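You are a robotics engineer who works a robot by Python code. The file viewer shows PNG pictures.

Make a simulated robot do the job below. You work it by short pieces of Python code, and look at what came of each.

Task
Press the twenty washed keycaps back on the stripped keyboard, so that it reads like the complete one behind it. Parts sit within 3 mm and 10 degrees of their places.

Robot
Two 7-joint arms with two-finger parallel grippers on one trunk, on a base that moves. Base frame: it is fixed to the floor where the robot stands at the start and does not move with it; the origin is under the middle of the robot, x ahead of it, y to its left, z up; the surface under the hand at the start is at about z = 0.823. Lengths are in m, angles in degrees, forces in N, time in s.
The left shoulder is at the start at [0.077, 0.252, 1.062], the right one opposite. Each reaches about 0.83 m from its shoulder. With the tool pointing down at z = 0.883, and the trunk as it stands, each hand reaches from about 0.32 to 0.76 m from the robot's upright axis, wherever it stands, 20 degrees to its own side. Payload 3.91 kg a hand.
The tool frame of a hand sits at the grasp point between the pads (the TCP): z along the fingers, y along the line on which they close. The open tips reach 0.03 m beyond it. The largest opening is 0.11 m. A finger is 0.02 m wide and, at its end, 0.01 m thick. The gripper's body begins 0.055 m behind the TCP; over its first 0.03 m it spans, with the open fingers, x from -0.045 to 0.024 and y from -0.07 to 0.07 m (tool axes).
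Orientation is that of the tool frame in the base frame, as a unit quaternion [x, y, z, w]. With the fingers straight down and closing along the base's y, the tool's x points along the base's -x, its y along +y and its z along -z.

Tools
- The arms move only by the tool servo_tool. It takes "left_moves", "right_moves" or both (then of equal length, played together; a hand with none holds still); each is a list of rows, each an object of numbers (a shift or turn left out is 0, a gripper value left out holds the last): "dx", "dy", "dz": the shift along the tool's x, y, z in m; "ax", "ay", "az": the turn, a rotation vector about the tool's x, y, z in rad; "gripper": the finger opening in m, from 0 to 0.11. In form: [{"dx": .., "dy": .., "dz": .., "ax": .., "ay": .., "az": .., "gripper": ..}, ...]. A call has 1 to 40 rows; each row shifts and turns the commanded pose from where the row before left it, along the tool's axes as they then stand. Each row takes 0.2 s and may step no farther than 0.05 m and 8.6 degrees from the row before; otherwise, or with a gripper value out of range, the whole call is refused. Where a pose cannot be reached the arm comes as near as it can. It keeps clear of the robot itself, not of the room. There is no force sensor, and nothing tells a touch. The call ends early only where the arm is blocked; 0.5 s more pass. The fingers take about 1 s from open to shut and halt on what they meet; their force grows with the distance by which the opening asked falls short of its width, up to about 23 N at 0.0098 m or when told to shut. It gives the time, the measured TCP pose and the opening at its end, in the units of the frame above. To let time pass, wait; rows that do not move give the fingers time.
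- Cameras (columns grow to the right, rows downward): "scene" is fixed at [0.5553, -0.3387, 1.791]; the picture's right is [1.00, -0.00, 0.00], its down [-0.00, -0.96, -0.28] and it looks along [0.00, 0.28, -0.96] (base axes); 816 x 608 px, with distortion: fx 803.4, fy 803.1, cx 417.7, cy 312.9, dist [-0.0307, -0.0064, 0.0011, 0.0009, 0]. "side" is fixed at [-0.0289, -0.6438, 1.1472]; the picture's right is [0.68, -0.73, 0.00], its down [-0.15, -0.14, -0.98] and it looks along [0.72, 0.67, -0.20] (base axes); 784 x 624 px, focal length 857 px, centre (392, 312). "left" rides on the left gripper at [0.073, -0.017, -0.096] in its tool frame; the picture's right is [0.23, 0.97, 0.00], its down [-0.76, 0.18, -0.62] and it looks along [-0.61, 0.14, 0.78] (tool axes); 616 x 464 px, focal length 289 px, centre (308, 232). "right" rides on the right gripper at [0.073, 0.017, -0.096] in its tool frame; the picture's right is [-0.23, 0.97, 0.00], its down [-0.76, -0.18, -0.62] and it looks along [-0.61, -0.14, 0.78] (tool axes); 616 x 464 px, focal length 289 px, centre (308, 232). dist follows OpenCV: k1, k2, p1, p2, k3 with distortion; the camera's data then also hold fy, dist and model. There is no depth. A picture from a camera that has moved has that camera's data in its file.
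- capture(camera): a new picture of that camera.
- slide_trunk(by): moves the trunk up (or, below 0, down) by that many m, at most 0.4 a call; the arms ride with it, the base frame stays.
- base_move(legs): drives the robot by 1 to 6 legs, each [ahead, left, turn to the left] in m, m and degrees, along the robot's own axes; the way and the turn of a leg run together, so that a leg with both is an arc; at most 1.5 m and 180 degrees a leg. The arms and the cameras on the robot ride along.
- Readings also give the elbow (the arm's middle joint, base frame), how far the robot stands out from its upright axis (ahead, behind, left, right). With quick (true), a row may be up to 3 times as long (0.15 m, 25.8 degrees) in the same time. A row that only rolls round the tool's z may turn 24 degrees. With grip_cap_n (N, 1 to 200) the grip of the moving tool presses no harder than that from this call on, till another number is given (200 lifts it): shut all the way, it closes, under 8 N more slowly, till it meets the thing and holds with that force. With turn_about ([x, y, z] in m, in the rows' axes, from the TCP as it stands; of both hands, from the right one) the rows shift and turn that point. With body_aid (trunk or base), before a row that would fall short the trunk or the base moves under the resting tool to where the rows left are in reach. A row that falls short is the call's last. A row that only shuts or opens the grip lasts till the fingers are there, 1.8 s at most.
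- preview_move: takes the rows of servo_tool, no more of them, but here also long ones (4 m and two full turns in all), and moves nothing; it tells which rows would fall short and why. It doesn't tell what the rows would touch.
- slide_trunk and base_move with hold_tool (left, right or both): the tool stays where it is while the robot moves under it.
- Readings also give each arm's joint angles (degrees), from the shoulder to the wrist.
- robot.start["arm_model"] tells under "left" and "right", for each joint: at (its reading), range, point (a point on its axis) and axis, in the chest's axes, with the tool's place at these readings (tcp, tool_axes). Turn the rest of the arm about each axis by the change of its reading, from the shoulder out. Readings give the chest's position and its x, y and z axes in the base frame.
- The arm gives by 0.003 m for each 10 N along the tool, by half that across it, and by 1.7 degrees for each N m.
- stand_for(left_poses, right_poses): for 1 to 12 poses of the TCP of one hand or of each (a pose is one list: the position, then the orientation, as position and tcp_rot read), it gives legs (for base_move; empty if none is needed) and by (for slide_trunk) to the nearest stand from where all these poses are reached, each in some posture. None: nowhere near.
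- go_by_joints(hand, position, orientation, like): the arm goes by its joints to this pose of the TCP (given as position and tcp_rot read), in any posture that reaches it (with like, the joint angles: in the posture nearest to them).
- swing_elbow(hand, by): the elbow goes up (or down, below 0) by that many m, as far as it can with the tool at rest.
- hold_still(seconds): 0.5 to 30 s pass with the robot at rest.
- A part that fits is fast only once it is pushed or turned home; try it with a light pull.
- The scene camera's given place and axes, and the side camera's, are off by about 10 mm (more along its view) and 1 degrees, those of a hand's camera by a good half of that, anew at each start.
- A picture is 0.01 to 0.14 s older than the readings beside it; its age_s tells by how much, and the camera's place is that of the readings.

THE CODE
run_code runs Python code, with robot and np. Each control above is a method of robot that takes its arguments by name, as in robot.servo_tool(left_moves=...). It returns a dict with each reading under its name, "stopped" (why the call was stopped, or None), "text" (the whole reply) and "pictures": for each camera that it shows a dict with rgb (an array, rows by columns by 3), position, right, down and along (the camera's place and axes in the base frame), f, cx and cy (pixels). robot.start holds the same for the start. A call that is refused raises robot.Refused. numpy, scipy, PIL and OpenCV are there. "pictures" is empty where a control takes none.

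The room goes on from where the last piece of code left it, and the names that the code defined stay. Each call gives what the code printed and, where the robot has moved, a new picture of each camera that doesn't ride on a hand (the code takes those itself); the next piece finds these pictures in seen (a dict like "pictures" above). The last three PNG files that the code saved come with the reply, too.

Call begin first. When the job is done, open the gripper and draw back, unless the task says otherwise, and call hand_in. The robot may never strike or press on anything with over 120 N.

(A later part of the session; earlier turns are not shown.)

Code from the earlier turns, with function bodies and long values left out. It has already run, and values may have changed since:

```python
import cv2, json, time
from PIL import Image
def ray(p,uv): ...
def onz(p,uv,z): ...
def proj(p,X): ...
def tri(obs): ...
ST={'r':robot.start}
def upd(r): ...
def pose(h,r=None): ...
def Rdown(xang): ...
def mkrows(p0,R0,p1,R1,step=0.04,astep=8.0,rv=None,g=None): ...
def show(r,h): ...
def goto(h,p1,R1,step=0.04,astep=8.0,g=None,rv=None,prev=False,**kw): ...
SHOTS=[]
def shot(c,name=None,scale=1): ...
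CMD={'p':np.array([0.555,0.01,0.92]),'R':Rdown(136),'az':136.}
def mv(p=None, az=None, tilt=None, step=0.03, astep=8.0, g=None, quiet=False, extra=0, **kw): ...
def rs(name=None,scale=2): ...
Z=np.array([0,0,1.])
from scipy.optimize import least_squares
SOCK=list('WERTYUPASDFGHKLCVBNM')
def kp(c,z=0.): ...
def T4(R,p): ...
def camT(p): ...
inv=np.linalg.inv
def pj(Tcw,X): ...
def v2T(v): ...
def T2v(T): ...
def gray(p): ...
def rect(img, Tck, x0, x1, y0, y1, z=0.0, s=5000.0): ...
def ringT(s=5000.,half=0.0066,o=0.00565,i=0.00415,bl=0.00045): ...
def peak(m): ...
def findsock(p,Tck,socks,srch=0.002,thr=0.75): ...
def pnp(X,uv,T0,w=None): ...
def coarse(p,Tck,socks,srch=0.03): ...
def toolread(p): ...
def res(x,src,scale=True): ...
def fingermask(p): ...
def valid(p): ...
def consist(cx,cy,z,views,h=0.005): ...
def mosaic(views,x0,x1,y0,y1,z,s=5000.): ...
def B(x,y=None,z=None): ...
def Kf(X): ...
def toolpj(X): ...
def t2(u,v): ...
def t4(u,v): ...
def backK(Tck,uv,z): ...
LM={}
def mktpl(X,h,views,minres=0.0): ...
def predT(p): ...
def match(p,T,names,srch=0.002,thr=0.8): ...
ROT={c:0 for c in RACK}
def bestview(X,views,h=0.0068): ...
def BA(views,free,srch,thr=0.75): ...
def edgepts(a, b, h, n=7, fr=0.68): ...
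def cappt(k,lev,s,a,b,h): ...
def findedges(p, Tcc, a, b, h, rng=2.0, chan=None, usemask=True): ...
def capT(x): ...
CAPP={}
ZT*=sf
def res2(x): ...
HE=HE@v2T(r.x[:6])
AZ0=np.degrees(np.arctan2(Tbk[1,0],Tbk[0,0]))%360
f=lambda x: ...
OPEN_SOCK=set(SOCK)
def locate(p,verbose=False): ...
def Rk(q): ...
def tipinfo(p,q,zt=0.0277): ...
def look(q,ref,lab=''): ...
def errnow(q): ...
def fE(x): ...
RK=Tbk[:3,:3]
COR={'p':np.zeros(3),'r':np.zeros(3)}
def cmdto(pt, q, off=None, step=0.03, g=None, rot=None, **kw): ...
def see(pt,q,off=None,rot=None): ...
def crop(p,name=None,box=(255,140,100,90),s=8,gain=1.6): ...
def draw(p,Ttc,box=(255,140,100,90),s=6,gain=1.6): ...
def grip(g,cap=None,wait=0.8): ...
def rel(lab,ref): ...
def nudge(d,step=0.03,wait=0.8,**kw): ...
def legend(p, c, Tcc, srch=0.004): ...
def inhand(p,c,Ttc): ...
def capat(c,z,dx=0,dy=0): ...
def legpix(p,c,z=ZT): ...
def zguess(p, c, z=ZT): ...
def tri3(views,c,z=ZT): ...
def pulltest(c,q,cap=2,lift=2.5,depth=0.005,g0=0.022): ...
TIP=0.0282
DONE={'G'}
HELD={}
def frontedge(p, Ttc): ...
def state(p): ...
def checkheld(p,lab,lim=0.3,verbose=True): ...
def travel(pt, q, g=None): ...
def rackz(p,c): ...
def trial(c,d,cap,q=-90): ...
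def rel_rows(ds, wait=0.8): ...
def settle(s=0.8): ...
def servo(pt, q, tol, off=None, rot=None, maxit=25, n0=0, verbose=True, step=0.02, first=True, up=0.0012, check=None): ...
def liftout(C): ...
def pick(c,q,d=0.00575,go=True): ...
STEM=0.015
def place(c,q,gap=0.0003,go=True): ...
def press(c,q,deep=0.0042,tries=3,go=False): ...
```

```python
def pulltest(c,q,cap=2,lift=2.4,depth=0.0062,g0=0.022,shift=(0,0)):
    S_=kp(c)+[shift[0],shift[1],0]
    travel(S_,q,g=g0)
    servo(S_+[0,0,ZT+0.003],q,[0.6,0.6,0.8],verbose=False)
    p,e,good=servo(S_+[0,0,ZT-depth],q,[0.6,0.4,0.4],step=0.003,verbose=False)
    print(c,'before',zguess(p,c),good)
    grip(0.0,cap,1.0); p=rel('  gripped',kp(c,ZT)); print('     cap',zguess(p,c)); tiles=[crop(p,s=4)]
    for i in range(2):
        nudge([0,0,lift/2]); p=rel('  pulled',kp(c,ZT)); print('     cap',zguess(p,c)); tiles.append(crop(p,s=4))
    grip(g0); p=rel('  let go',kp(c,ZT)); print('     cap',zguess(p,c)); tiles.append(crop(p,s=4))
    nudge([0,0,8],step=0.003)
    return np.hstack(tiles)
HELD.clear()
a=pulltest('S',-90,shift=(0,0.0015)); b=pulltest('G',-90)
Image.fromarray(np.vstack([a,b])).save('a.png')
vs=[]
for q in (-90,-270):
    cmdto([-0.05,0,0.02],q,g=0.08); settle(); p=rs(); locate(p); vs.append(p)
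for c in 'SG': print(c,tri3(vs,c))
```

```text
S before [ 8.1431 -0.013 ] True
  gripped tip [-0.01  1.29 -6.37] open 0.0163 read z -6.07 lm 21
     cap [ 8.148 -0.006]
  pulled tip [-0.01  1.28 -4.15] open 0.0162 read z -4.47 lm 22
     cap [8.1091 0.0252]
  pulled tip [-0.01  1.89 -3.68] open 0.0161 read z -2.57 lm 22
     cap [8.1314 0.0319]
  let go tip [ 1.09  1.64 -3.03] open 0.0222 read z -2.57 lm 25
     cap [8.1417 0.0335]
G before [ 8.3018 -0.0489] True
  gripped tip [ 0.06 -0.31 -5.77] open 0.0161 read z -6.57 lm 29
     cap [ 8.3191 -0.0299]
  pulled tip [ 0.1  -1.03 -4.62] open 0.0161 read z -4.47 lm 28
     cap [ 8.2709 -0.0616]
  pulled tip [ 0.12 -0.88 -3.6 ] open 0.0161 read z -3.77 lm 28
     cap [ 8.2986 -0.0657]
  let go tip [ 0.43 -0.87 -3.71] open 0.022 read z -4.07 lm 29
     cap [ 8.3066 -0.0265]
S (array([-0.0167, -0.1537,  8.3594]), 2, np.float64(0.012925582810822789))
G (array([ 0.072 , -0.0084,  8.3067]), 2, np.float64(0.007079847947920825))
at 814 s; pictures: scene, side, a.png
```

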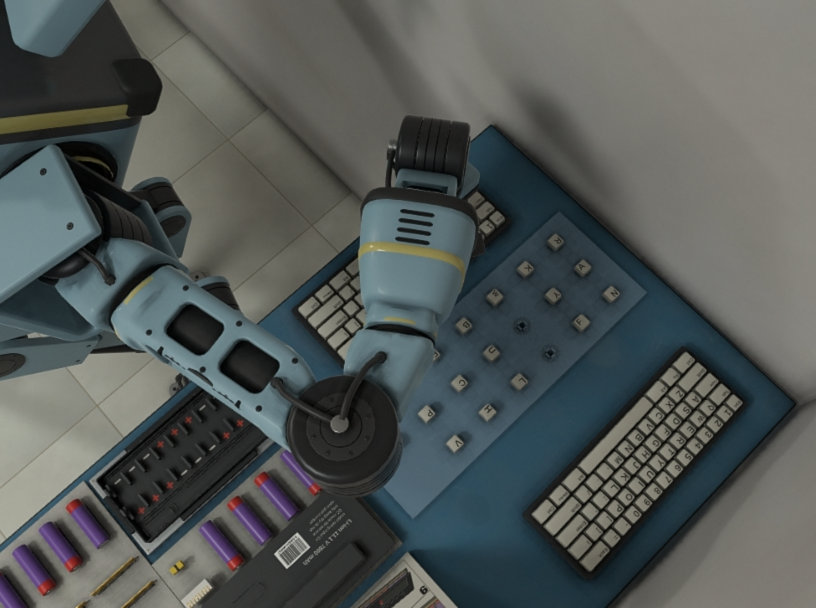

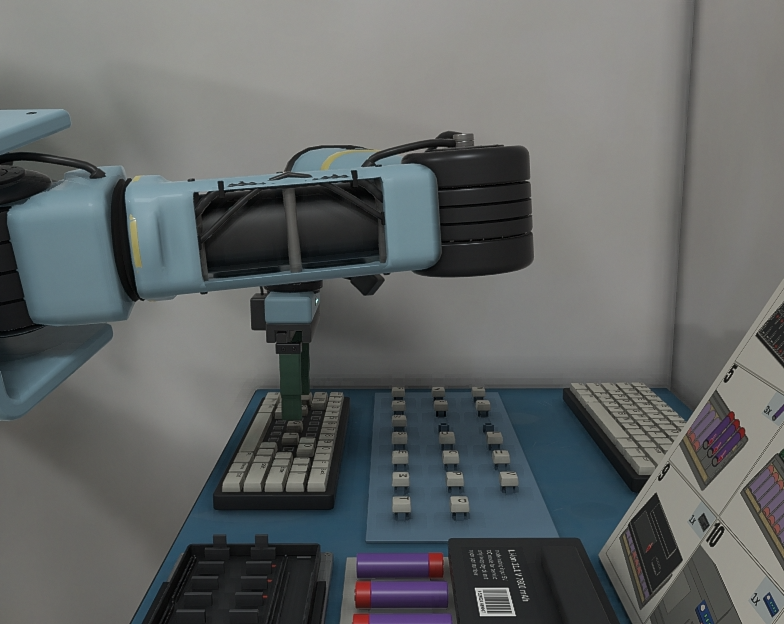

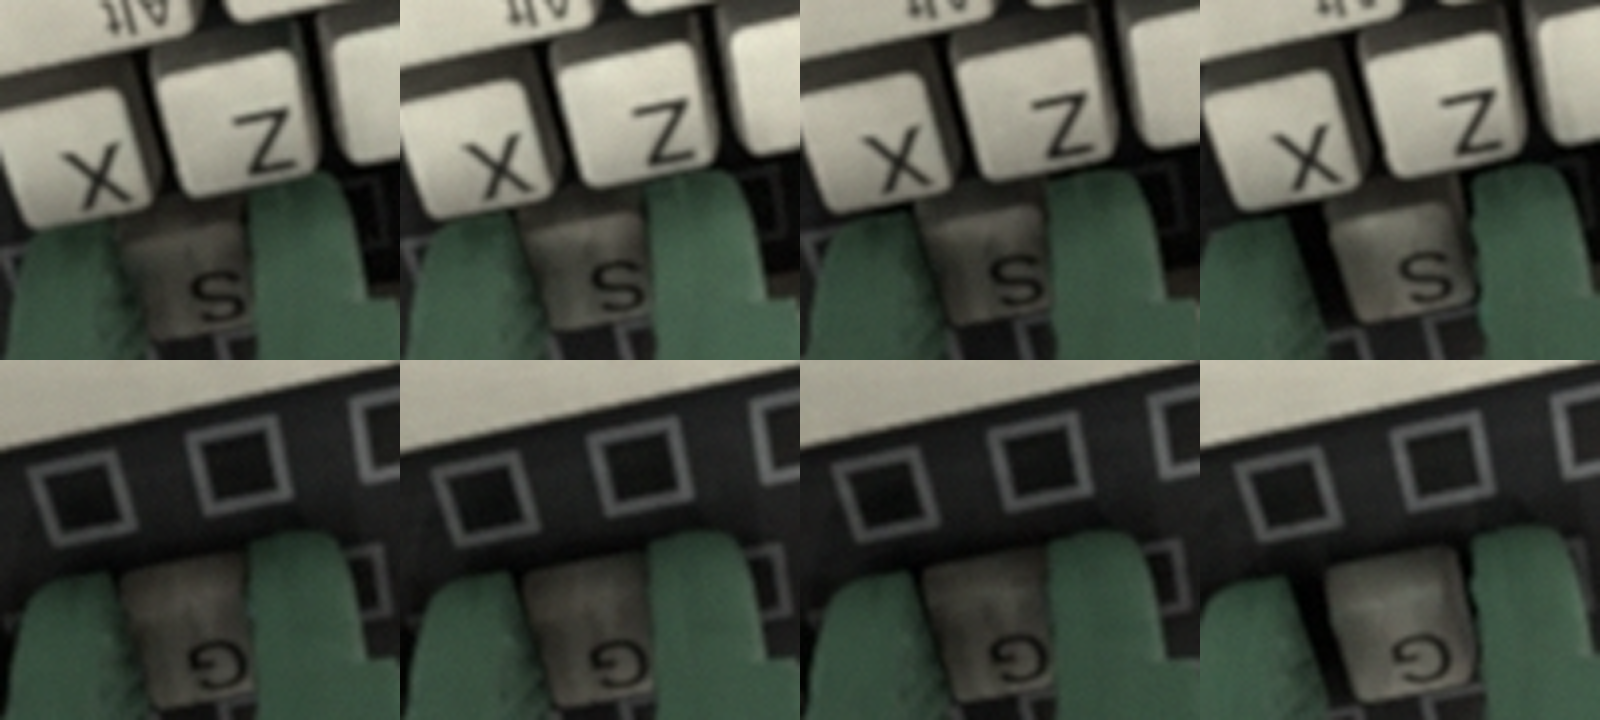

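```python
def do(c,qg):
    t0=time.time(); qp=qg-ROT[c]
    if qp<-300: qp+=360
    if qp>20: qp-=360
    pick(c,qg); place(c,qp); ok=press(c,qp)
    img=np.hstack(HELD['tiles']); HELD.clear(); print(c,'done' if ok else 'UNSURE','%.0f s'%(time.time()-t0),'elbow',ST['r']['right_elbow']); return img
def sheet(ims,name='a'):
    w=max(i.shape[1] for i in ims); Image.fromarray(np.vstack([np.pad(i,((0,0),(0,w-i.shape[1]),(0,0))) for i in ims])).save(name+'.png')
sheet([do('L',-90)])
```

```text
L on rack [ 0.5379 -0.2102  0.954 ]
   servo 15 tries, last [0.44, 0.21, -0.24] rot [0.06 0.33 0.32] lm 5 res 0.06 
   closed 0.0161 hand moved [-0.23 -0.24  0.09] lm 5 depth 5.41 off [-0.19  0.07 22.78] lg [-0.3825 -0.3543  0.9684]
   lifted slip [0.05 0.04] edge -0.04 px ncc 0.96 open 0.0161
   over the keyboard slip [0.05 0.06] edge 0.29 px ncc 0.95 open 0.0161
   release after 3 descents: stem foot [-0.2  -0.14 -0.58] rot [-0.13  0.31 -0.05] lm 21
   dropped to [7.9136 0.0585]
   pressed, tip at [0.1  0.38 0.18] -> cap [ 8.23 -0.06] home
L done 163 s elbow [0.4158, -0.3012, 1.0649]
at 892 s; pictures: scene, side, a.png
```

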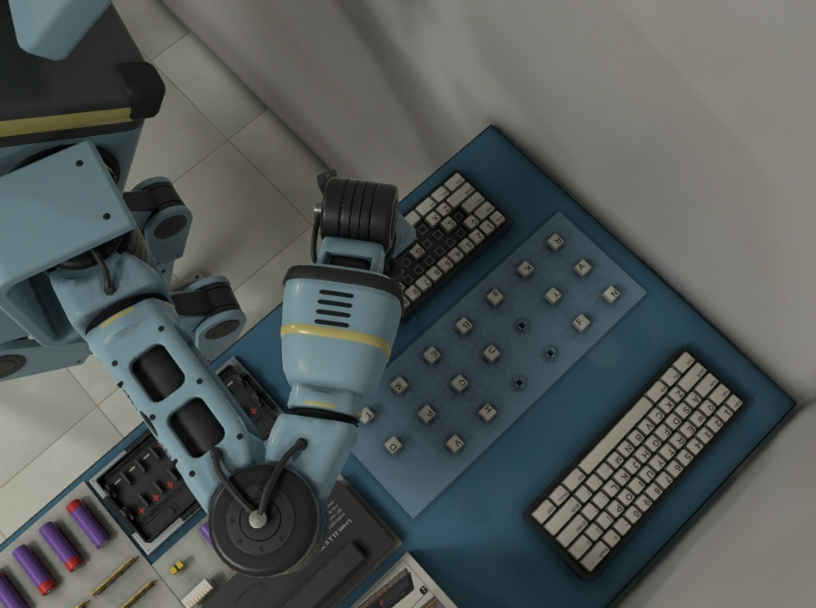

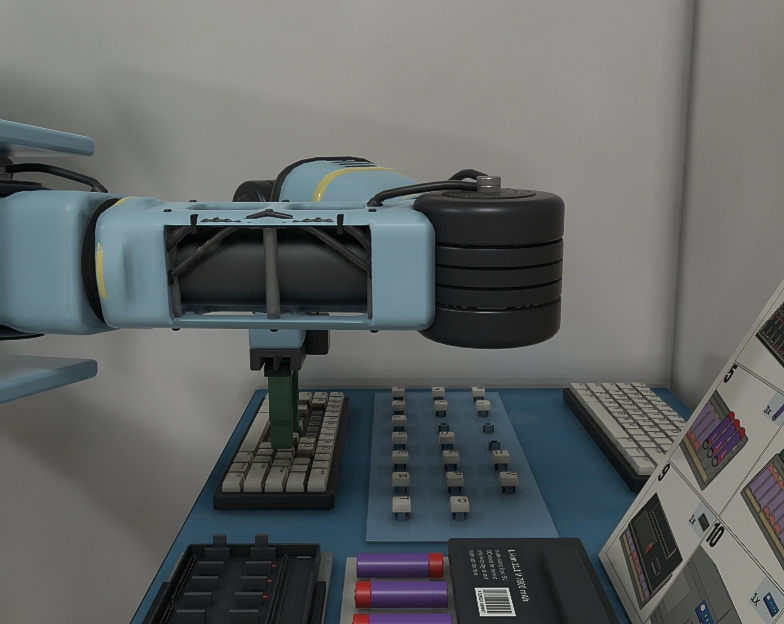

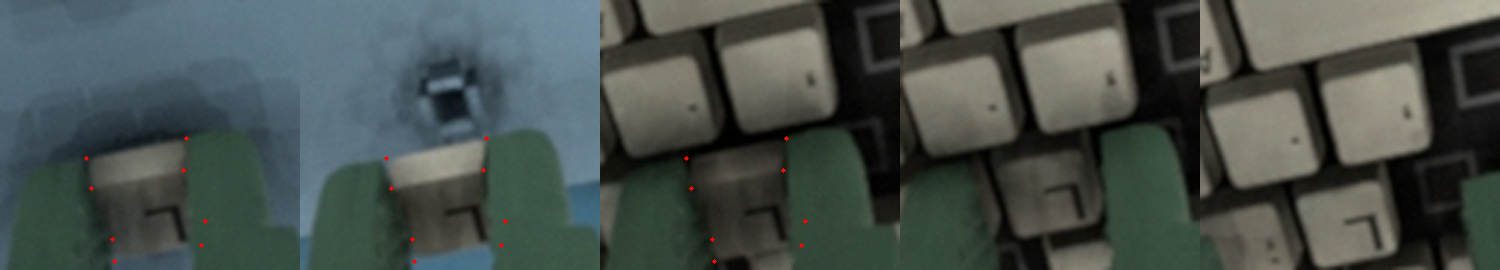

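```python
sheet([do('V',-90),do('H',-180)])
```

```text
V on rack [0.0179 0.0412 0.9717]
   servo 9 tries, last [0.53, 0.23, 0.15] rot [-0.2   0.13 -0.13] lm 4 res 0.07 
   closed 0.0158 hand moved [0.38 0.45 0.08] lm 4 depth 5.82 off [ 0.    0.1  22.38] lg [0.1368 0.0482 0.9467]
   lifted slip [ 0.01 -0.  ] edge -0.29 px ncc 0.94 open 0.0158
   over the keyboard slip [0. 0.] edge 0.13 px ncc 0.94 open 0.0158
   release after 3 descents: stem foot [ 0.39  0.21 -0.54] rot [ 0.14 -0.06  0.1 ] lm 26
   dropped to [ 7.9227 -0.2054]
   pressed, tip at [-0.38 -0.53  0.12] -> cap [8.08 0.11] NOT SURE
   pressed, tip at [-0.33 -0.2   0.35] -> cap [8.08 0.1 ] NOT SURE
   pressed, tip at [-0.09  0.14  0.3 ] -> cap [8.07 0.09] NOT SURE
V UNSURE 165 s elbow [0.4831, -0.235, 1.0508]
H on rack [-0.1592  0.0913  0.9383]
   servo 10 tries, last [-0.04, -0.2, 0.15] rot [-0.01 -0.21  0.07] lm 8 res 0.12 
   closed 0.0159 hand moved [0.65 0.73 0.24] lm 6 depth 5.66 off [ 0.71  0.02 22.54] lg [-0.0694  0.5627  0.9534]
   lifted slip [0.01 0.01] edge -0.17 px ncc 0.96 open 0.0159
   over the keyboard slip [-0.  0.] edge 0.16 px ncc 0.96 open 0.0159
   release after 1 descents: stem foot [ 0.05  0.4  -0.62] rot [-0.07  0.01 -0.28] lm 38
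   dropped to [ 7.9175 -0.3566]
   pressed, tip at [0.5  0.02 0.26] -> cap [ 8.24 -0.06] home
H done 126 s elbow [0.4589, -0.2636, 1.0437]
at 1028 s; pictures: scene, side, a.png
```

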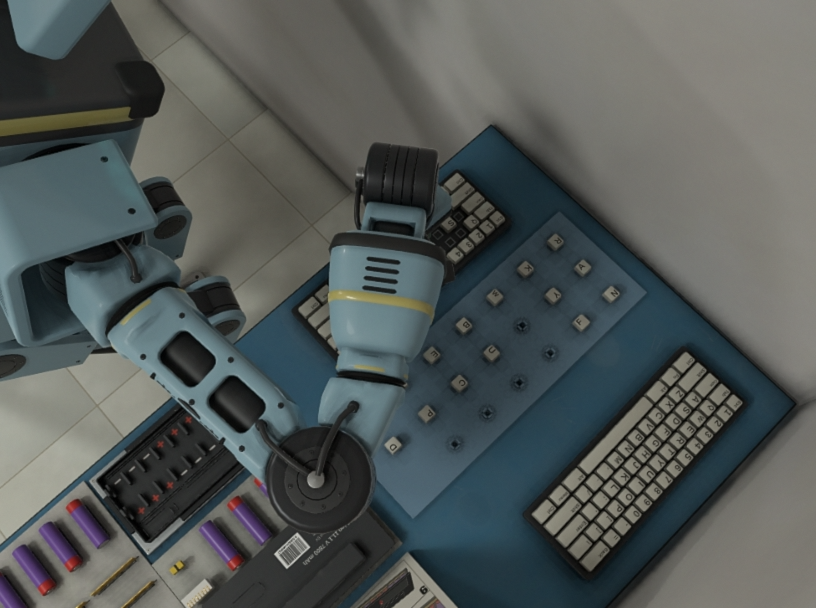

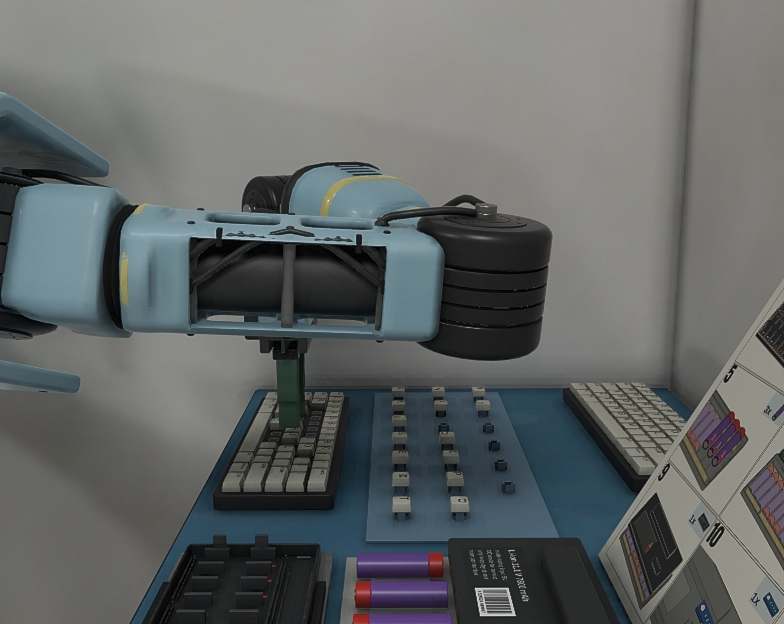

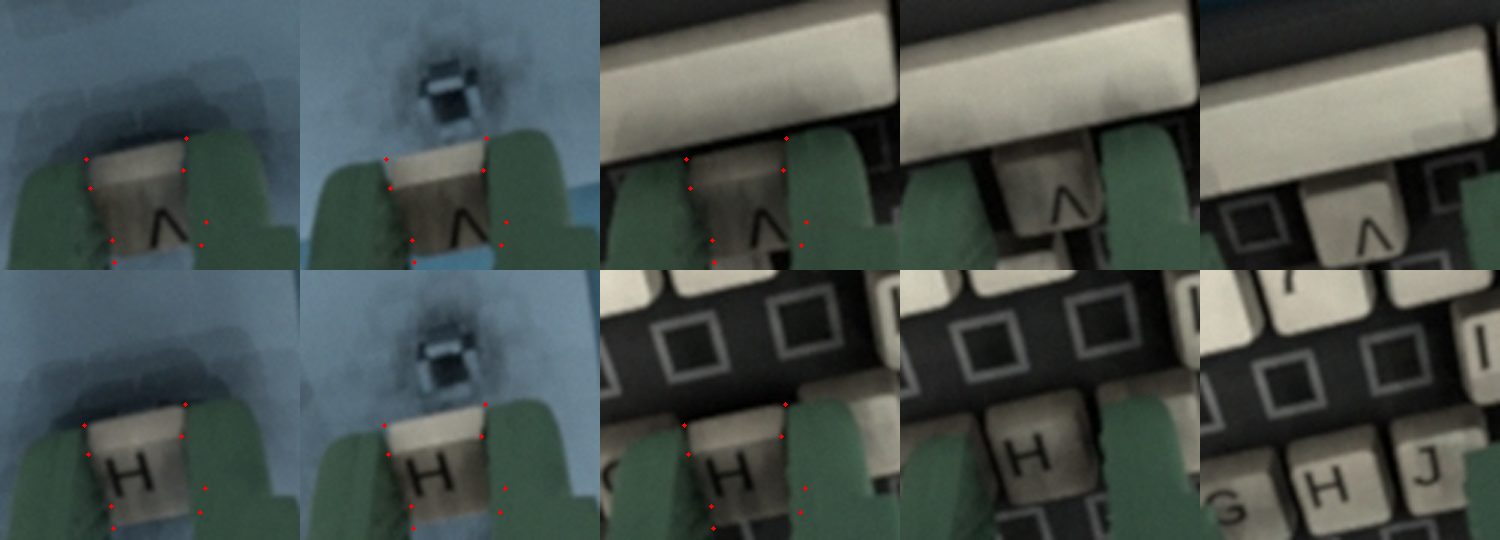

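```python
def audit(xs=(-0.02,),cs=None):
    vs=[]
    qs=(-90,-270) if CMD['az']-AZ0>-180 else (-270,-90)
    for q in qs:
        for x in xs:
            cmdto([x,0,0.022],q,g=0.1); settle(); p=rs(); locate(p); vs.append(p)
    out={}
    for c in (cs or [c for c in SOCK if c not in OPEN_SOCK]):
        use=[p for p in vs if abs(p['Tkt'][0,3]-kp(c)[0])<0.085]
        r=tri3(use,c); out[c]=r; print(c,None if r is None else (r[0].round(2),r[1],round(r[2],2)))
    return vs,out
nudge([0,0,10],step=0.005)
vs,out=audit((-0.04,0.02))
```

```text
S (array([-0.04, -0.15,  8.32]), 2, np.float64(0.03))
G (array([ 0.06, -0.03,  8.32]), 4, np.float64(0.06))
H (array([-0.05, -0.02,  8.19]), 4, np.float64(0.05))
L (array([0.06, 0.02, 8.23]), 2, np.float64(0.03))
V (array([-0.13, -0.1 ,  8.18]), 4, np.float64(0.08))
at 1040 s; pictures: scene, side
```

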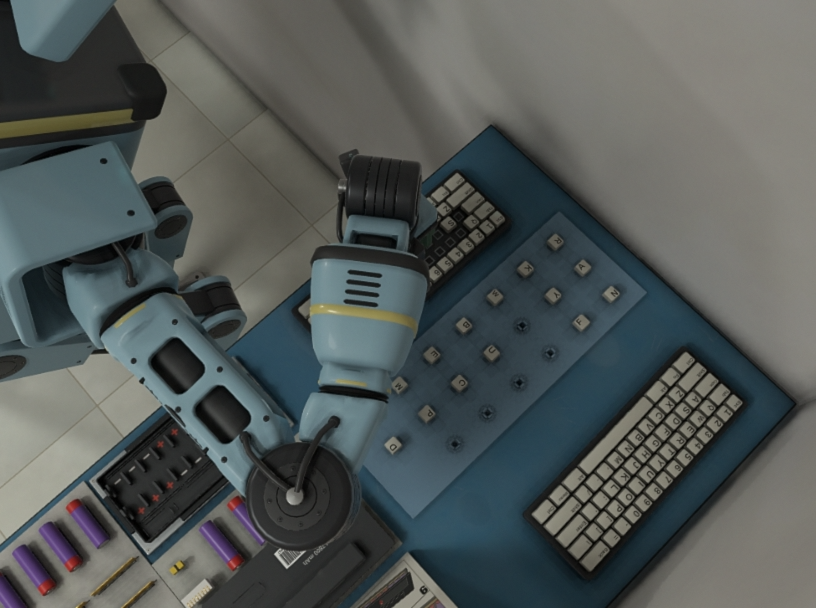

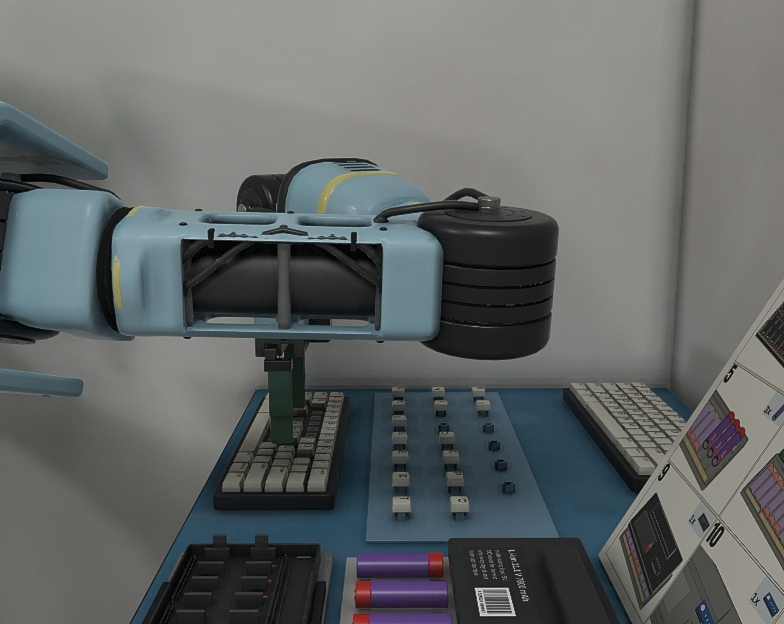

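```python
def pulltest(c,q,cap=2,lift=2.4,depth=0.0061,g0=0.021,shift=(0,0),tx=0.35):
    S_=kp(c)+[shift[0],shift[1],0]
    travel(S_,q,g=g0)
    servo(S_+[0,0,ZT+0.002],q,[tx,0.6,0.8],verbose=False)
    for z in (-0.001,-0.0035): servo(S_+[0,0,ZT+z],q,[tx+0.15,0.7,0.8],verbose=False,step=0.003,maxit=5)
    p,e,good=servo(S_+[0,0,ZT-depth],q,[tx+0.3,0.6,0.5],step=0.003,verbose=False,maxit=6)
    print(c,'before',zguess(p,c),good,(e*1000).round(2))
    grip(0.0,cap,1.0); p=rel('  gripped',kp(c,ZT)); print('     cap',zguess(p,c)); tiles=[crop(p,s=4)]
    for i in range(2):
        nudge([0,0,lift/2]); p=rel('  pulled',kp(c,ZT)); print('     cap',zguess(p,c)); tiles.append(crop(p,s=4))
    grip(g0); p=rel('  let go',kp(c,ZT)); print('     cap',zguess(p,c)); tiles.append(crop(p,s=4))
    nudge([0,0,8],step=0.003)
    return np.hstack(tiles)
sheet([pulltest('V',-270)])
```

```text
V before [ 8.2694 -0.1412] True [ 0.11 -0.37  0.15]
  gripped tip [-0.14 -0.38 -5.89] open 0.0162 read z -5.97 lm 31
     cap [ 8.3078 -0.1167]
  pulled tip [-0.11 -0.23 -5.77] open 0.0162 read z -5.87 lm 31
     cap [ 8.3422 -0.0969]
  pulled tip [-0.09  0.73 -4.72] open 0.0161 read z -5.17 lm 31
     cap [ 8.394 -0.056]
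  let go tip [ 0.62  0.05 -3.65] open 0.0212 read z -3.87 lm 31
     cap [ 8.2788 -0.1407]
at 1063 s; pictures: scene, side, a.png
```

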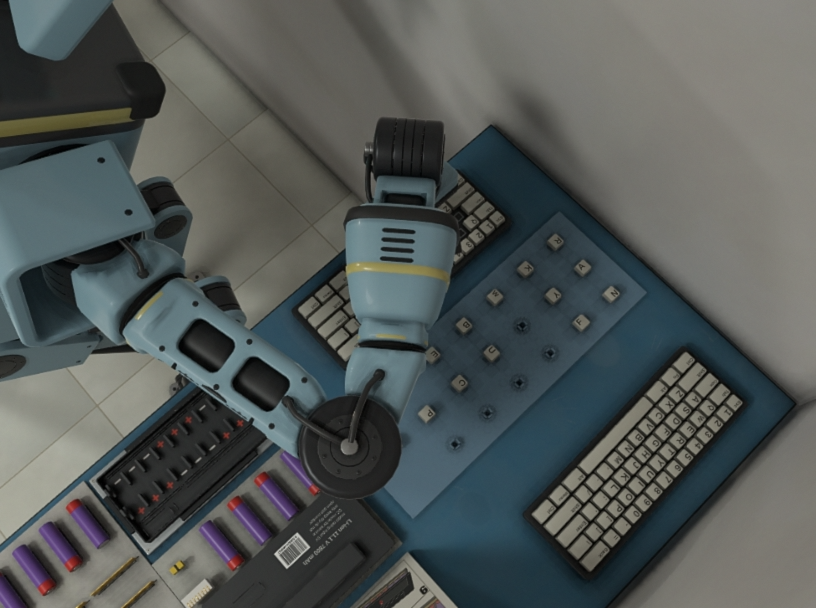

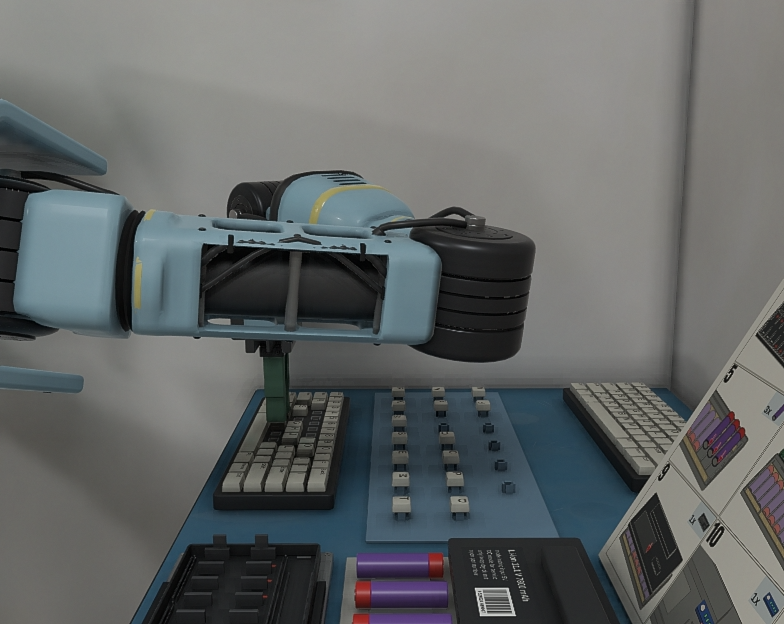

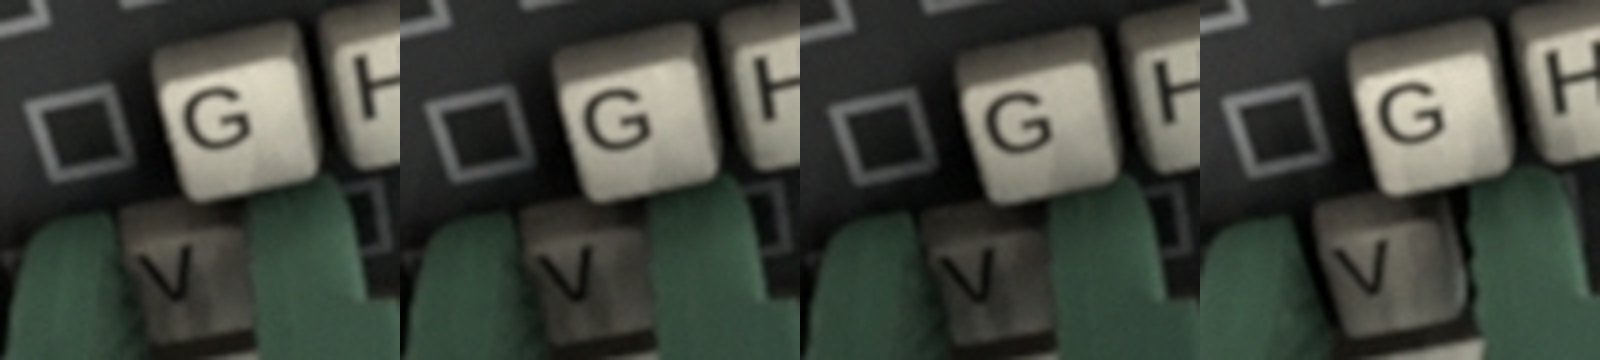

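```python
DONE.add('V'); DROP={}; AFTER={}
def press(c,q,deep=0.0045,tries=3,go=False):
    S_=kp(c,ZT); prev=DROP.get(c)
    if go: travel(S_,q)
    for k in range(tries):
        if k or go: cmdto(S_+[0,0,0.009],q,step=0.01)
        grip(0.0,10,0.5)
        p,e,good=servo(S_+[0,0,0.002],q,[0.4,0.4,0.7],verbose=False,step=0.005)
        d=0.002+e[2]+deep+0.0007*k
        rel_rows([-Z*d/2,-Z*d/2],0.8); p,e,er=see(S_,q)
        rel_rows([Z*d/2,Z*d/2,Z*0.008],0); grip(0.04)
        p2=rs(); locate(p2); z=zguess(p2,c)
        near=z is not None and abs(z[0]-8.25)<0.3 and abs(z[1])<0.18
        snapped=near and DROP.get(c) is not None and np.linalg.norm((z-DROP[c])*[0.6,1])>0.13
        ok=near and (snapped or k>0)
        print('   pressed, tip at',(e*1000).round(2),'-> cap',None if z is None else z.round(2),'home' if ok else 'NOT SURE')
        if ok: break
    AFTER[c]=z
    if HELD.get('tiles'): HELD['tiles'].append(crop(p2,None,(255,120,100,90),s=3))
    if ok: DONE.add(c)
    return ok
def do(c,qg,go=True):
    t0=time.time(); qp=qg-ROT[c]
    if qp<-300: qp+=360
    if qp>20: qp-=360
    pick(c,qg,go=go); DROP[c]=place(c,qp); ok=press(c,qp)
    img=np.hstack(HELD['tiles']); HELD.clear(); print(c,'done' if ok else 'UNSURE','%.0f s'%(time.time()-t0),'elbow',ST['r']['right_elbow']); return img
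sheet([do('F',-90)])
travel(CAPP['N'][:3]+[0.025,0,0],-90,g=0.026); print(ST['r']['text'])
rs('b',2)
```

```text
F on rack [-0.014  -0.0181  0.9282]
   servo 11 tries, last [0.3, 0.01, -0.05] rot [ 0.01 -0.14  0.07] lm 4 res 0.03 
   closed 0.0159 hand moved [-0.01 -0.03  0.14] lm 4 depth 5.56 off [-0.36  0.06 22.64] lg [-0.1001  0.0301  0.9113]
   lifted slip [ 0.07 -0.02] edge 0.09 px ncc 0.92 open 0.0159
   over the keyboard slip [0.1 0. ] edge 0.44 px ncc 0.91 open 0.0159
   release after 5 descents: stem foot [ 0.37  0.16 -0.75] rot [ 0.16 -0.03 -0.14] lm 27
   dropped to [ 8.2961 -0.0459]
   pressed, tip at [ 0.05 -0.22  0.17] -> cap [ 8.29 -0.1 ] NOT SURE
   pressed, tip at [ 0.09 -0.19  0.42] -> cap [ 8.3  -0.12] home
F done 232 s elbow [0.4836, -0.234, 1.0308]
t: 1175.1
left_position: [0.17, 0.486, 1.0816]
left_tcp_rot: [-0.27, 0.963, 0.0, -0.004]
left_opening: 0.11
left_joint angles: [156.1, 55.8, -79.2, 133.2, -48.4, 103.2, -95.1]
left_elbow: [-0.0237, 0.7101, 1.1823]
right_position: [0.7802, -0.0258, 0.9049]
right_tcp_rot: [0.401, 0.916, 0.001, 0.0]
right_opening: 0.0264
right_joint angles: [113.6, 61.1, -68.9, 68.0, -98.9, 100.7, -96.9]
right_elbow: [0.5175, -0.1783, 1.0384]
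trunk travel left (down, up): [-0.32, 0.194]
robot x, y, heading: [0.0254, 0.1423, 30.9]
stands out: [0.626, 0.312, 0.578, 0.604]
chest position: [0.0751, 0.1735, 1.0708]
chest axes: [[0.7264, 0.4305, -0.5357], [-0.5098, 0.8603, 0.0], [0.4609, 0.2731, 0.8444]]
at 1175 s; pictures: scene, side, a.png, b.png
```

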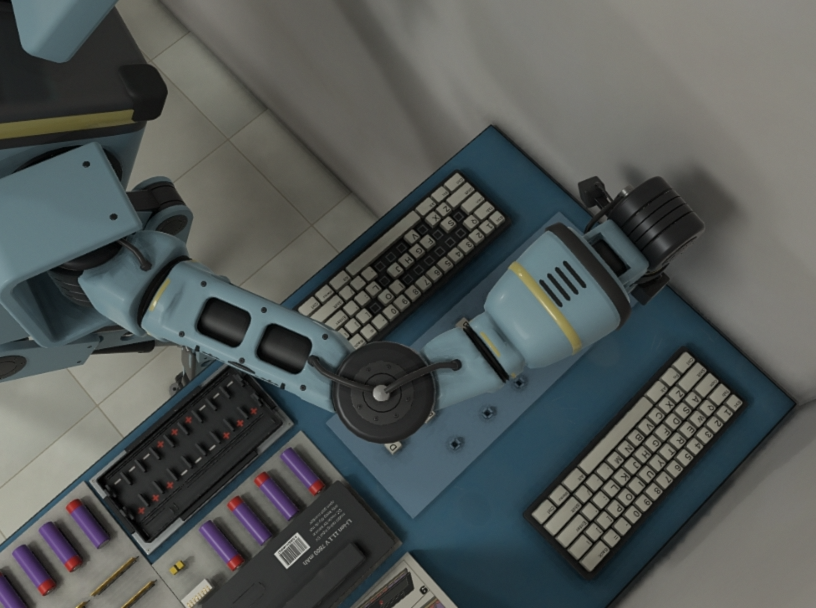

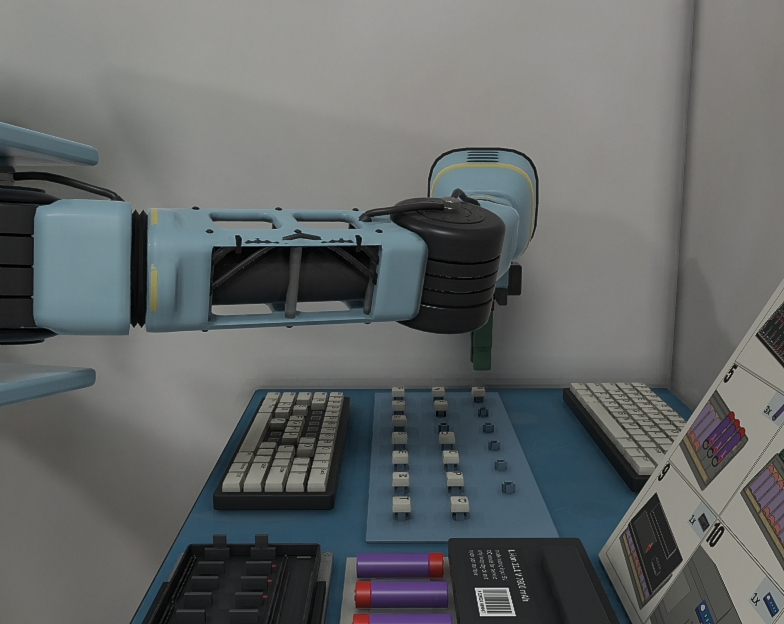

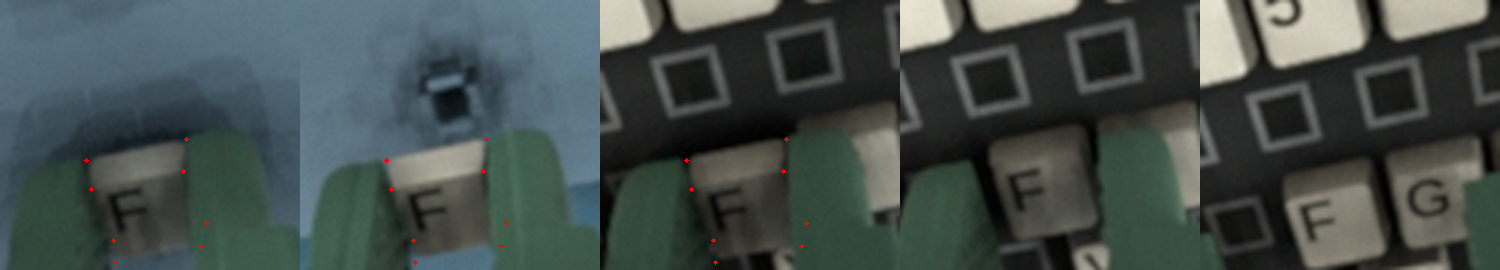

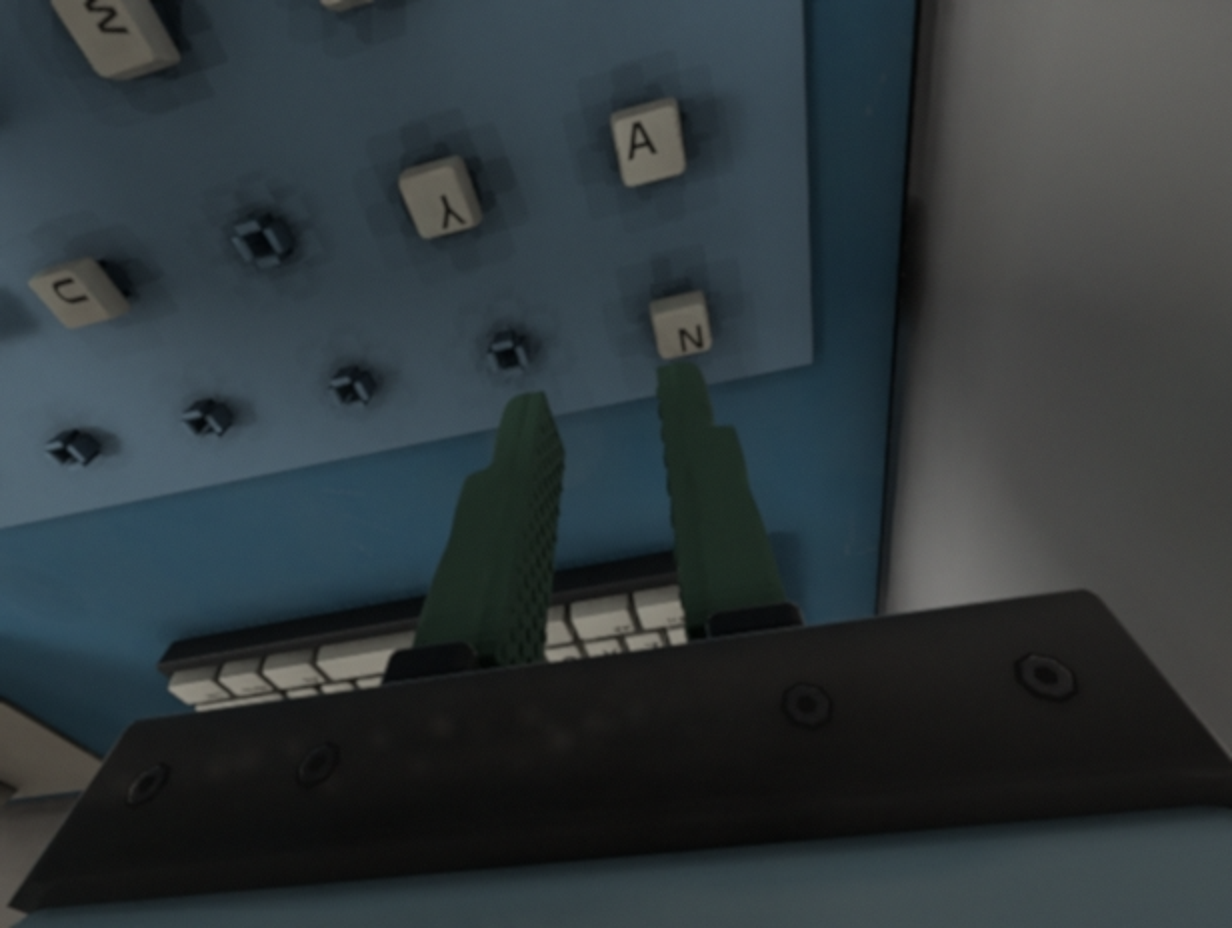

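```python
for z in (-0.055,):
    print(backK(inv(HE),np.array([(130,722),(1090,590)])/2.,z)*1000)
p=SHOTS[-1]; locate(p); print(p['Tkt'][:3,3],p['used'])
print('table edge',backK(p['Tck'],np.array([(912,100),(893,400),(878,600)])/2.,-0.014))
print('wall/shadow',backK(p['Tck'],np.array([(925,100),(905,400)])/2.,-0.014))
r=robot.preview_move(right_moves=mkrows(CMD['p'],CMD['R'],B(CAPP['N'][:3]+[0,0,0.022]),CMD['R'])); print(r['text'])
TARGET=[None]
def locate(p,verbose=False):
    TP=predT(p); T=TP; tc=TARGET[0]
    for srch in (0.003,0.001):
        d=match(p,T,[n for n in LM if LM[n]['on'] and n!='r%s'%tc],srch,0.8); sk=findsock(p,T,OPEN_SOCK,srch,0.8)
        X=[LM[n]['X'] for n in d]+[kp(c) for c in sk]; UV=[d[n][0] for n in d]+[sk[c][0] for c in sk]; w=[1.0]*len(d)+[1.6]*len(sk); used=list(d)+list(sk)
        if tc and LM['r'+tc]['on']:
            Tc=T@capT(np.r_[CAPP[tc][:3],0]); lg=legend(p,tc,Tc,srch)
            if lg is not None and lg[2]>0.85: X.append(CAPP[tc][:3]); UV.append(pj(Tc,[lg[0]/1000,lg[1]/1000,0])[0]); w.append(0.8); used.append('*'+tc)
        X=np.array(X).reshape(-1,3); UV=np.array(UV).reshape(-1,2); w=np.array(w)
        def f(v):
            Ti=v2T(v)@T; D=T2v(HE@TP@inv(Ti)@inv(HE))
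            return np.r_[((pj(Ti,X)-UV)*w[:,None]/0.1).ravel(),D[:3]/0.002,D[3:]/0.0006]
        r=least_squares(f,np.zeros(6),loss='soft_l1',x_scale=[1,1,1,.2,.2,.2]); T=v2T(r.x)@T
    p['Tck']=T; p['Tkt']=inv(T)@inv(HE); p['nlm']=len(X); e=np.linalg.norm(pj(T,X)-UV,axis=1) if len(X) else np.zeros(1); p['res']=np.median(e); p['used']=used
    return p['Tkt']
def pick(c,q,d=0.0058,go=True):
    C=CAPP[c][:3].copy(); TARGET[0]=c
    if go: travel(C,q,g=0.026)
    p,e,good=servo(C+[0,0,0.004],q,[1,1,1],verbose=False)
    lg=legend(p,c,p['Tck']@capT(CAPP[c])); print(c,'on rack',lg,p['used'])
    if lg is None or np.abs(lg[:2]).max()>1.2: raise RuntimeError('cap not where mapped')
    if np.abs(lg[:2]).max()>0.25: LM['r'+c]['on']=False
    for k in range(2):
        p,e,good=servo(C+[0,0,-d],q,[0.7,0.45,0.27],step=0.005,first=(k==0))
        if good: break
    if not good: raise RuntimeError('no alignment')
    LM['r'+c]['on']=False; TARGET[0]=None
    T0=p['Tkt'].copy(); T0b=locate(p)
    w=grip(0.0,6,1.0); p1=rs(); T1=locate(p1); mvd=(T1[:3,3]-T0b[:3,3])*1000
    Tuse=T1
    if p1['nlm']<4: Tuse=T0.copy(); Tuse[:3,3]+=mvd/1000*(np.abs(mvd)>0.35)
    Ttc=inv(Tuse)@capT(np.r_[C,0])
    o,lg=inhand(p1,c,Ttc); depth=TIP-Ttc[2,3]
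    print('   closed',w,'hand moved',mvd.round(2),'lm',p1['nlm'],'depth %.2f'%(depth*1000),'off',None if o is None else (o*1000).round(2),'lg',lg)
    if o is None or not 0.00535<depth<0.0064 or not 0.0153<w<0.0167:
        crop(p1,'a'); grip(0.026); raise RuntimeError('poor grip, let go')
    Ttc[:3,3]=o; o=inhand(p1,c,Ttc)[0]
    HELD.clear(); HELD.update(c=c,Ttc=Ttc,off=o,fe=frontedge(p1,Ttc)[0],q=q,depth=depth,tiles=[draw(p1,Ttc,s=3)])
    liftout(C)
def liftout(C):
    o=HELD['off']
    for k in range(7):
        p=rs(); T=locate(p); checkheld(p,'lift',verbose=False); X=(T@np.r_[o,1])[:3]-C
        if X[2]>0.0075: break
        d=np.r_[-X[:2]*0.5*(p['nlm']>=2),0.002]; COR['p'][:2]-=d[:2]; rel_rows([RK@d],0.6)
    nudge([0,0,22],step=0.008); p=rs(); checkheld(p,'lifted'); HELD['tiles'].append(draw(p,HELD['Ttc'],s=3))
```

```text
[[ 19.2114 -59.7324 -55.    ]
 [ 19.2231  57.3893 -55.    ]]
[-0.1456  0.2136  0.0683] ['rA', 'rY', 'rU', 'rN']
table edge [[-0.2374  0.1722 -0.014 ]
 [-0.2382  0.2665 -0.014 ]
 [-0.238   0.3816 -0.014 ]]
wall/shadow [[-0.2408  0.173  -0.014 ]
 [-0.2424  0.2675 -0.014 ]]
every row is in reach
at 1175 s; pictures: scene, side
```

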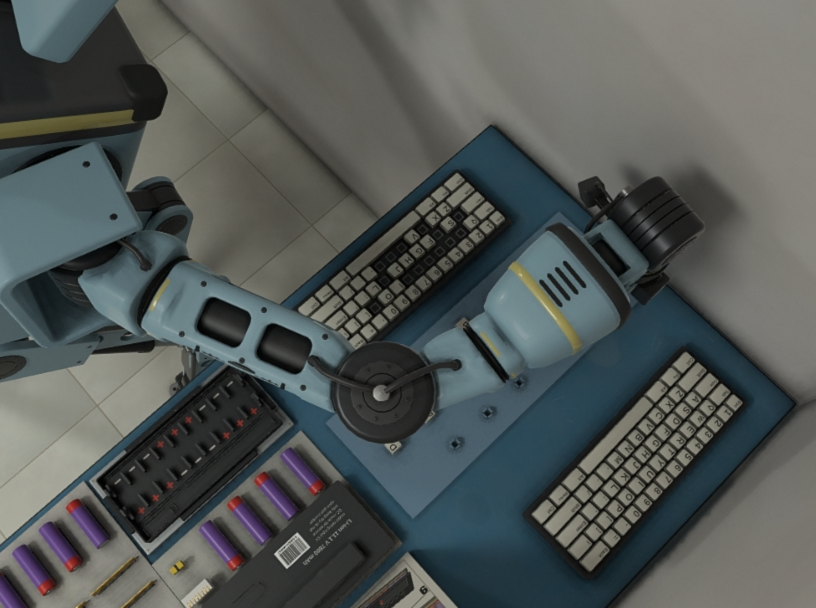

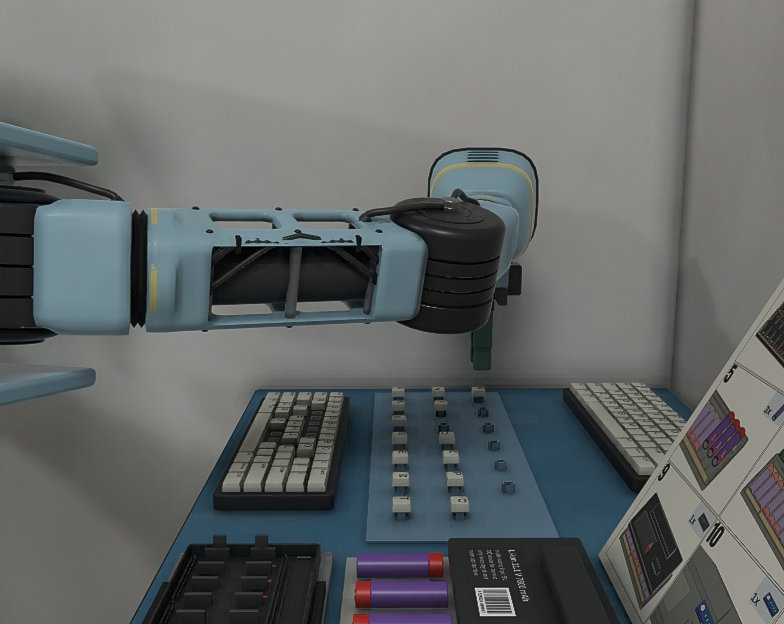

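```python
cmdto(np.r_[CAPP['N'][:2],0.04],-90,step=0.005); settle()
sheet([do('N',-90)])
```

```text
N on rack [0.0909 0.0119 0.9272] ['rA', 'rY', '*N']
   servo 1 tries, last [0.48, -0.18, -0.0] rot [-0.02 -0.2  -0.21] lm 3 res 0.08 
   closed 0.0156 hand moved [-0.3  -0.3   0.04] lm 2 depth 5.80 off [-0.94 -0.11 22.4 ] lg [0.2742 0.4569 0.9408]
   lifted slip [0.01 0.01] edge -0.25 px ncc 0.95 open 0.0156
   over the keyboard slip [ 0.04 -0.01] edge 0.04 px ncc 0.94 open 0.0156
   release after 3 descents: stem foot [-0.17 -0.07 -0.51] rot [ 0.03 -0.08 -0.06] lm 25
   dropped to [8.222  0.1116]
   pressed, tip at [-0.36  0.26  0.24] -> cap [ 8.33 -0.14] home
N done 129 s elbow [0.4634, -0.2599, 1.0407]
at 1238 s; pictures: scene, side, a.png
```

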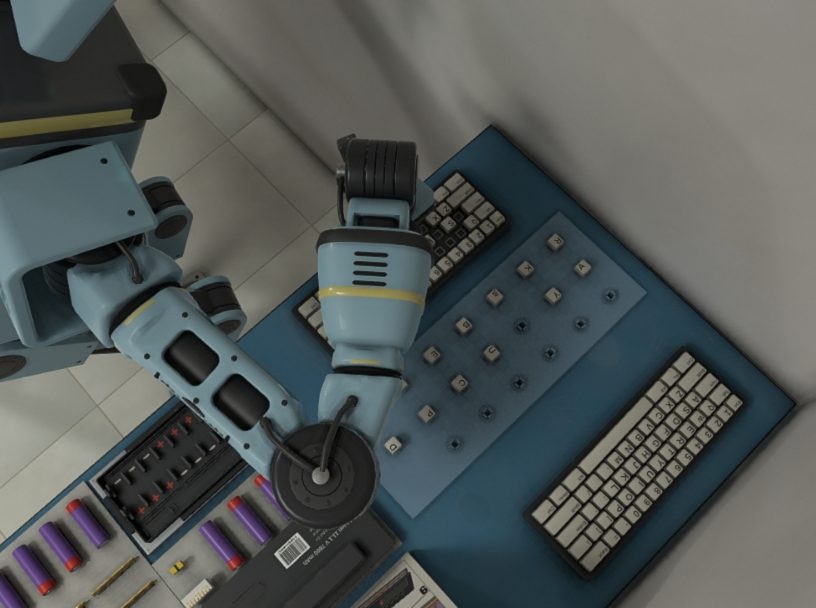

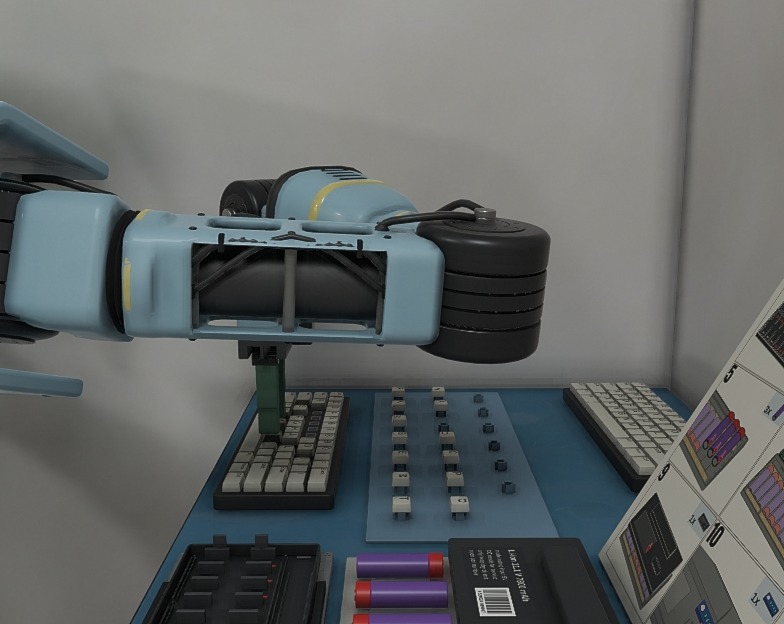

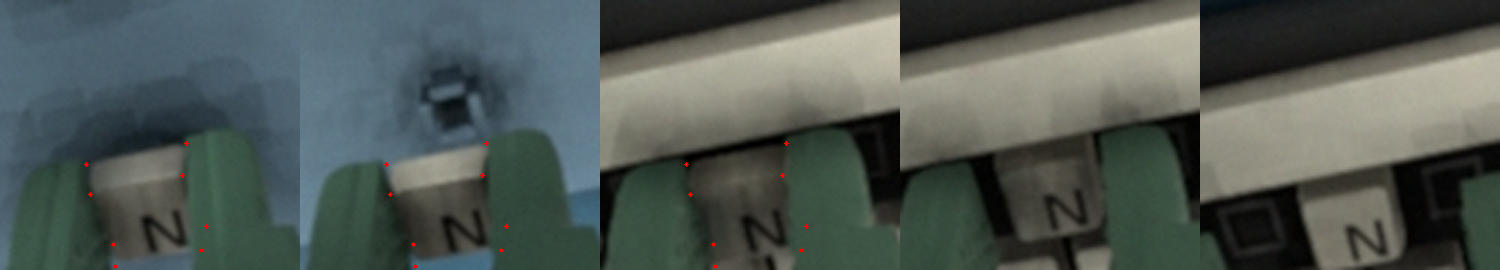

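```python
def elbowup():
    if ST['r']['right_elbow'][2]<1.03:
        nudge([0,0,20],step=0.01); r=upd(robot.swing_elbow(hand='right',by=0.05)); print('elbow raised to',r['right_elbow'])
ims=[]
for c,q in (('D',-180),('T',-90)):
    elbowup(); ims.append(do(c,q)); sheet(ims)
```

```text
D on rack [-0.0201 -0.0092  0.9823] ['rM', 'rT', 'rP', '*D']
   servo 19 tries, last [0.08, -0.29, -0.25] rot [ 0.09  0.24 -0.03] lm 4 res 0.07 
   closed 0.0159 hand moved [-0.11  0.59  0.06] lm 3 depth 5.55 off [ 0.01 -0.16 22.65] lg [-0.071   0.126   0.9562]
   lifted slip [-0.02  0.01] edge -0.22 px ncc 0.97 open 0.0159
   over the keyboard slip [-0.03  0.04] edge 0.16 px ncc 0.93 open 0.0159
   release after 3 descents: stem foot [ 0.41  0.3  -0.64] rot [-0.23 -0.02  0.03] lm 22
   dropped to [ 7.7078 -0.0762]
   pressed, tip at [ 0.54 -0.82  0.52] -> cap [8.17 0.03] home
D done 146 s elbow [0.4948, -0.2199, 1.0269]
elbow raised to [0.4913, -0.2245, 1.0774]
T on rack [-0.0807  0.0081  0.9505] ['rE', 'rM', 'rC', 'rP', '*T']
   servo 2 tries, last [0.18, 0.31, 0.14] rot [-0.08 -0.08  0.18] lm 5 res 0.06 
   closed 0.016 hand moved [-0.02 -0.03  0.1 ] lm 4 depth 5.96 off [-0.11  0.1  22.24] lg [-0.5096 -0.0163  0.9415]
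   lifted slip [0.02 0.01] edge -0.29 px ncc 0.94 open 0.016
   over the keyboard slip [-0.06 -0.  ] edge 0.07 px ncc 0.94 open 0.016
   release after 1 descents: stem foot [-0.16  0.28 -0.17] rot [-0.08 -0.08 -0.09] lm 26
   dropped to [8.1489 0.1741]
   pressed, tip at [-0.12  0.1   0.17] -> cap [8.24 0.16] NOT SURE
   pressed, tip at [-0.29 -1.02  0.42] -> cap [8.24 0.16] home
T done 130 s elbow [0.4719, -0.2559, 1.0619]
at 1379 s; pictures: scene, side, a.png
```

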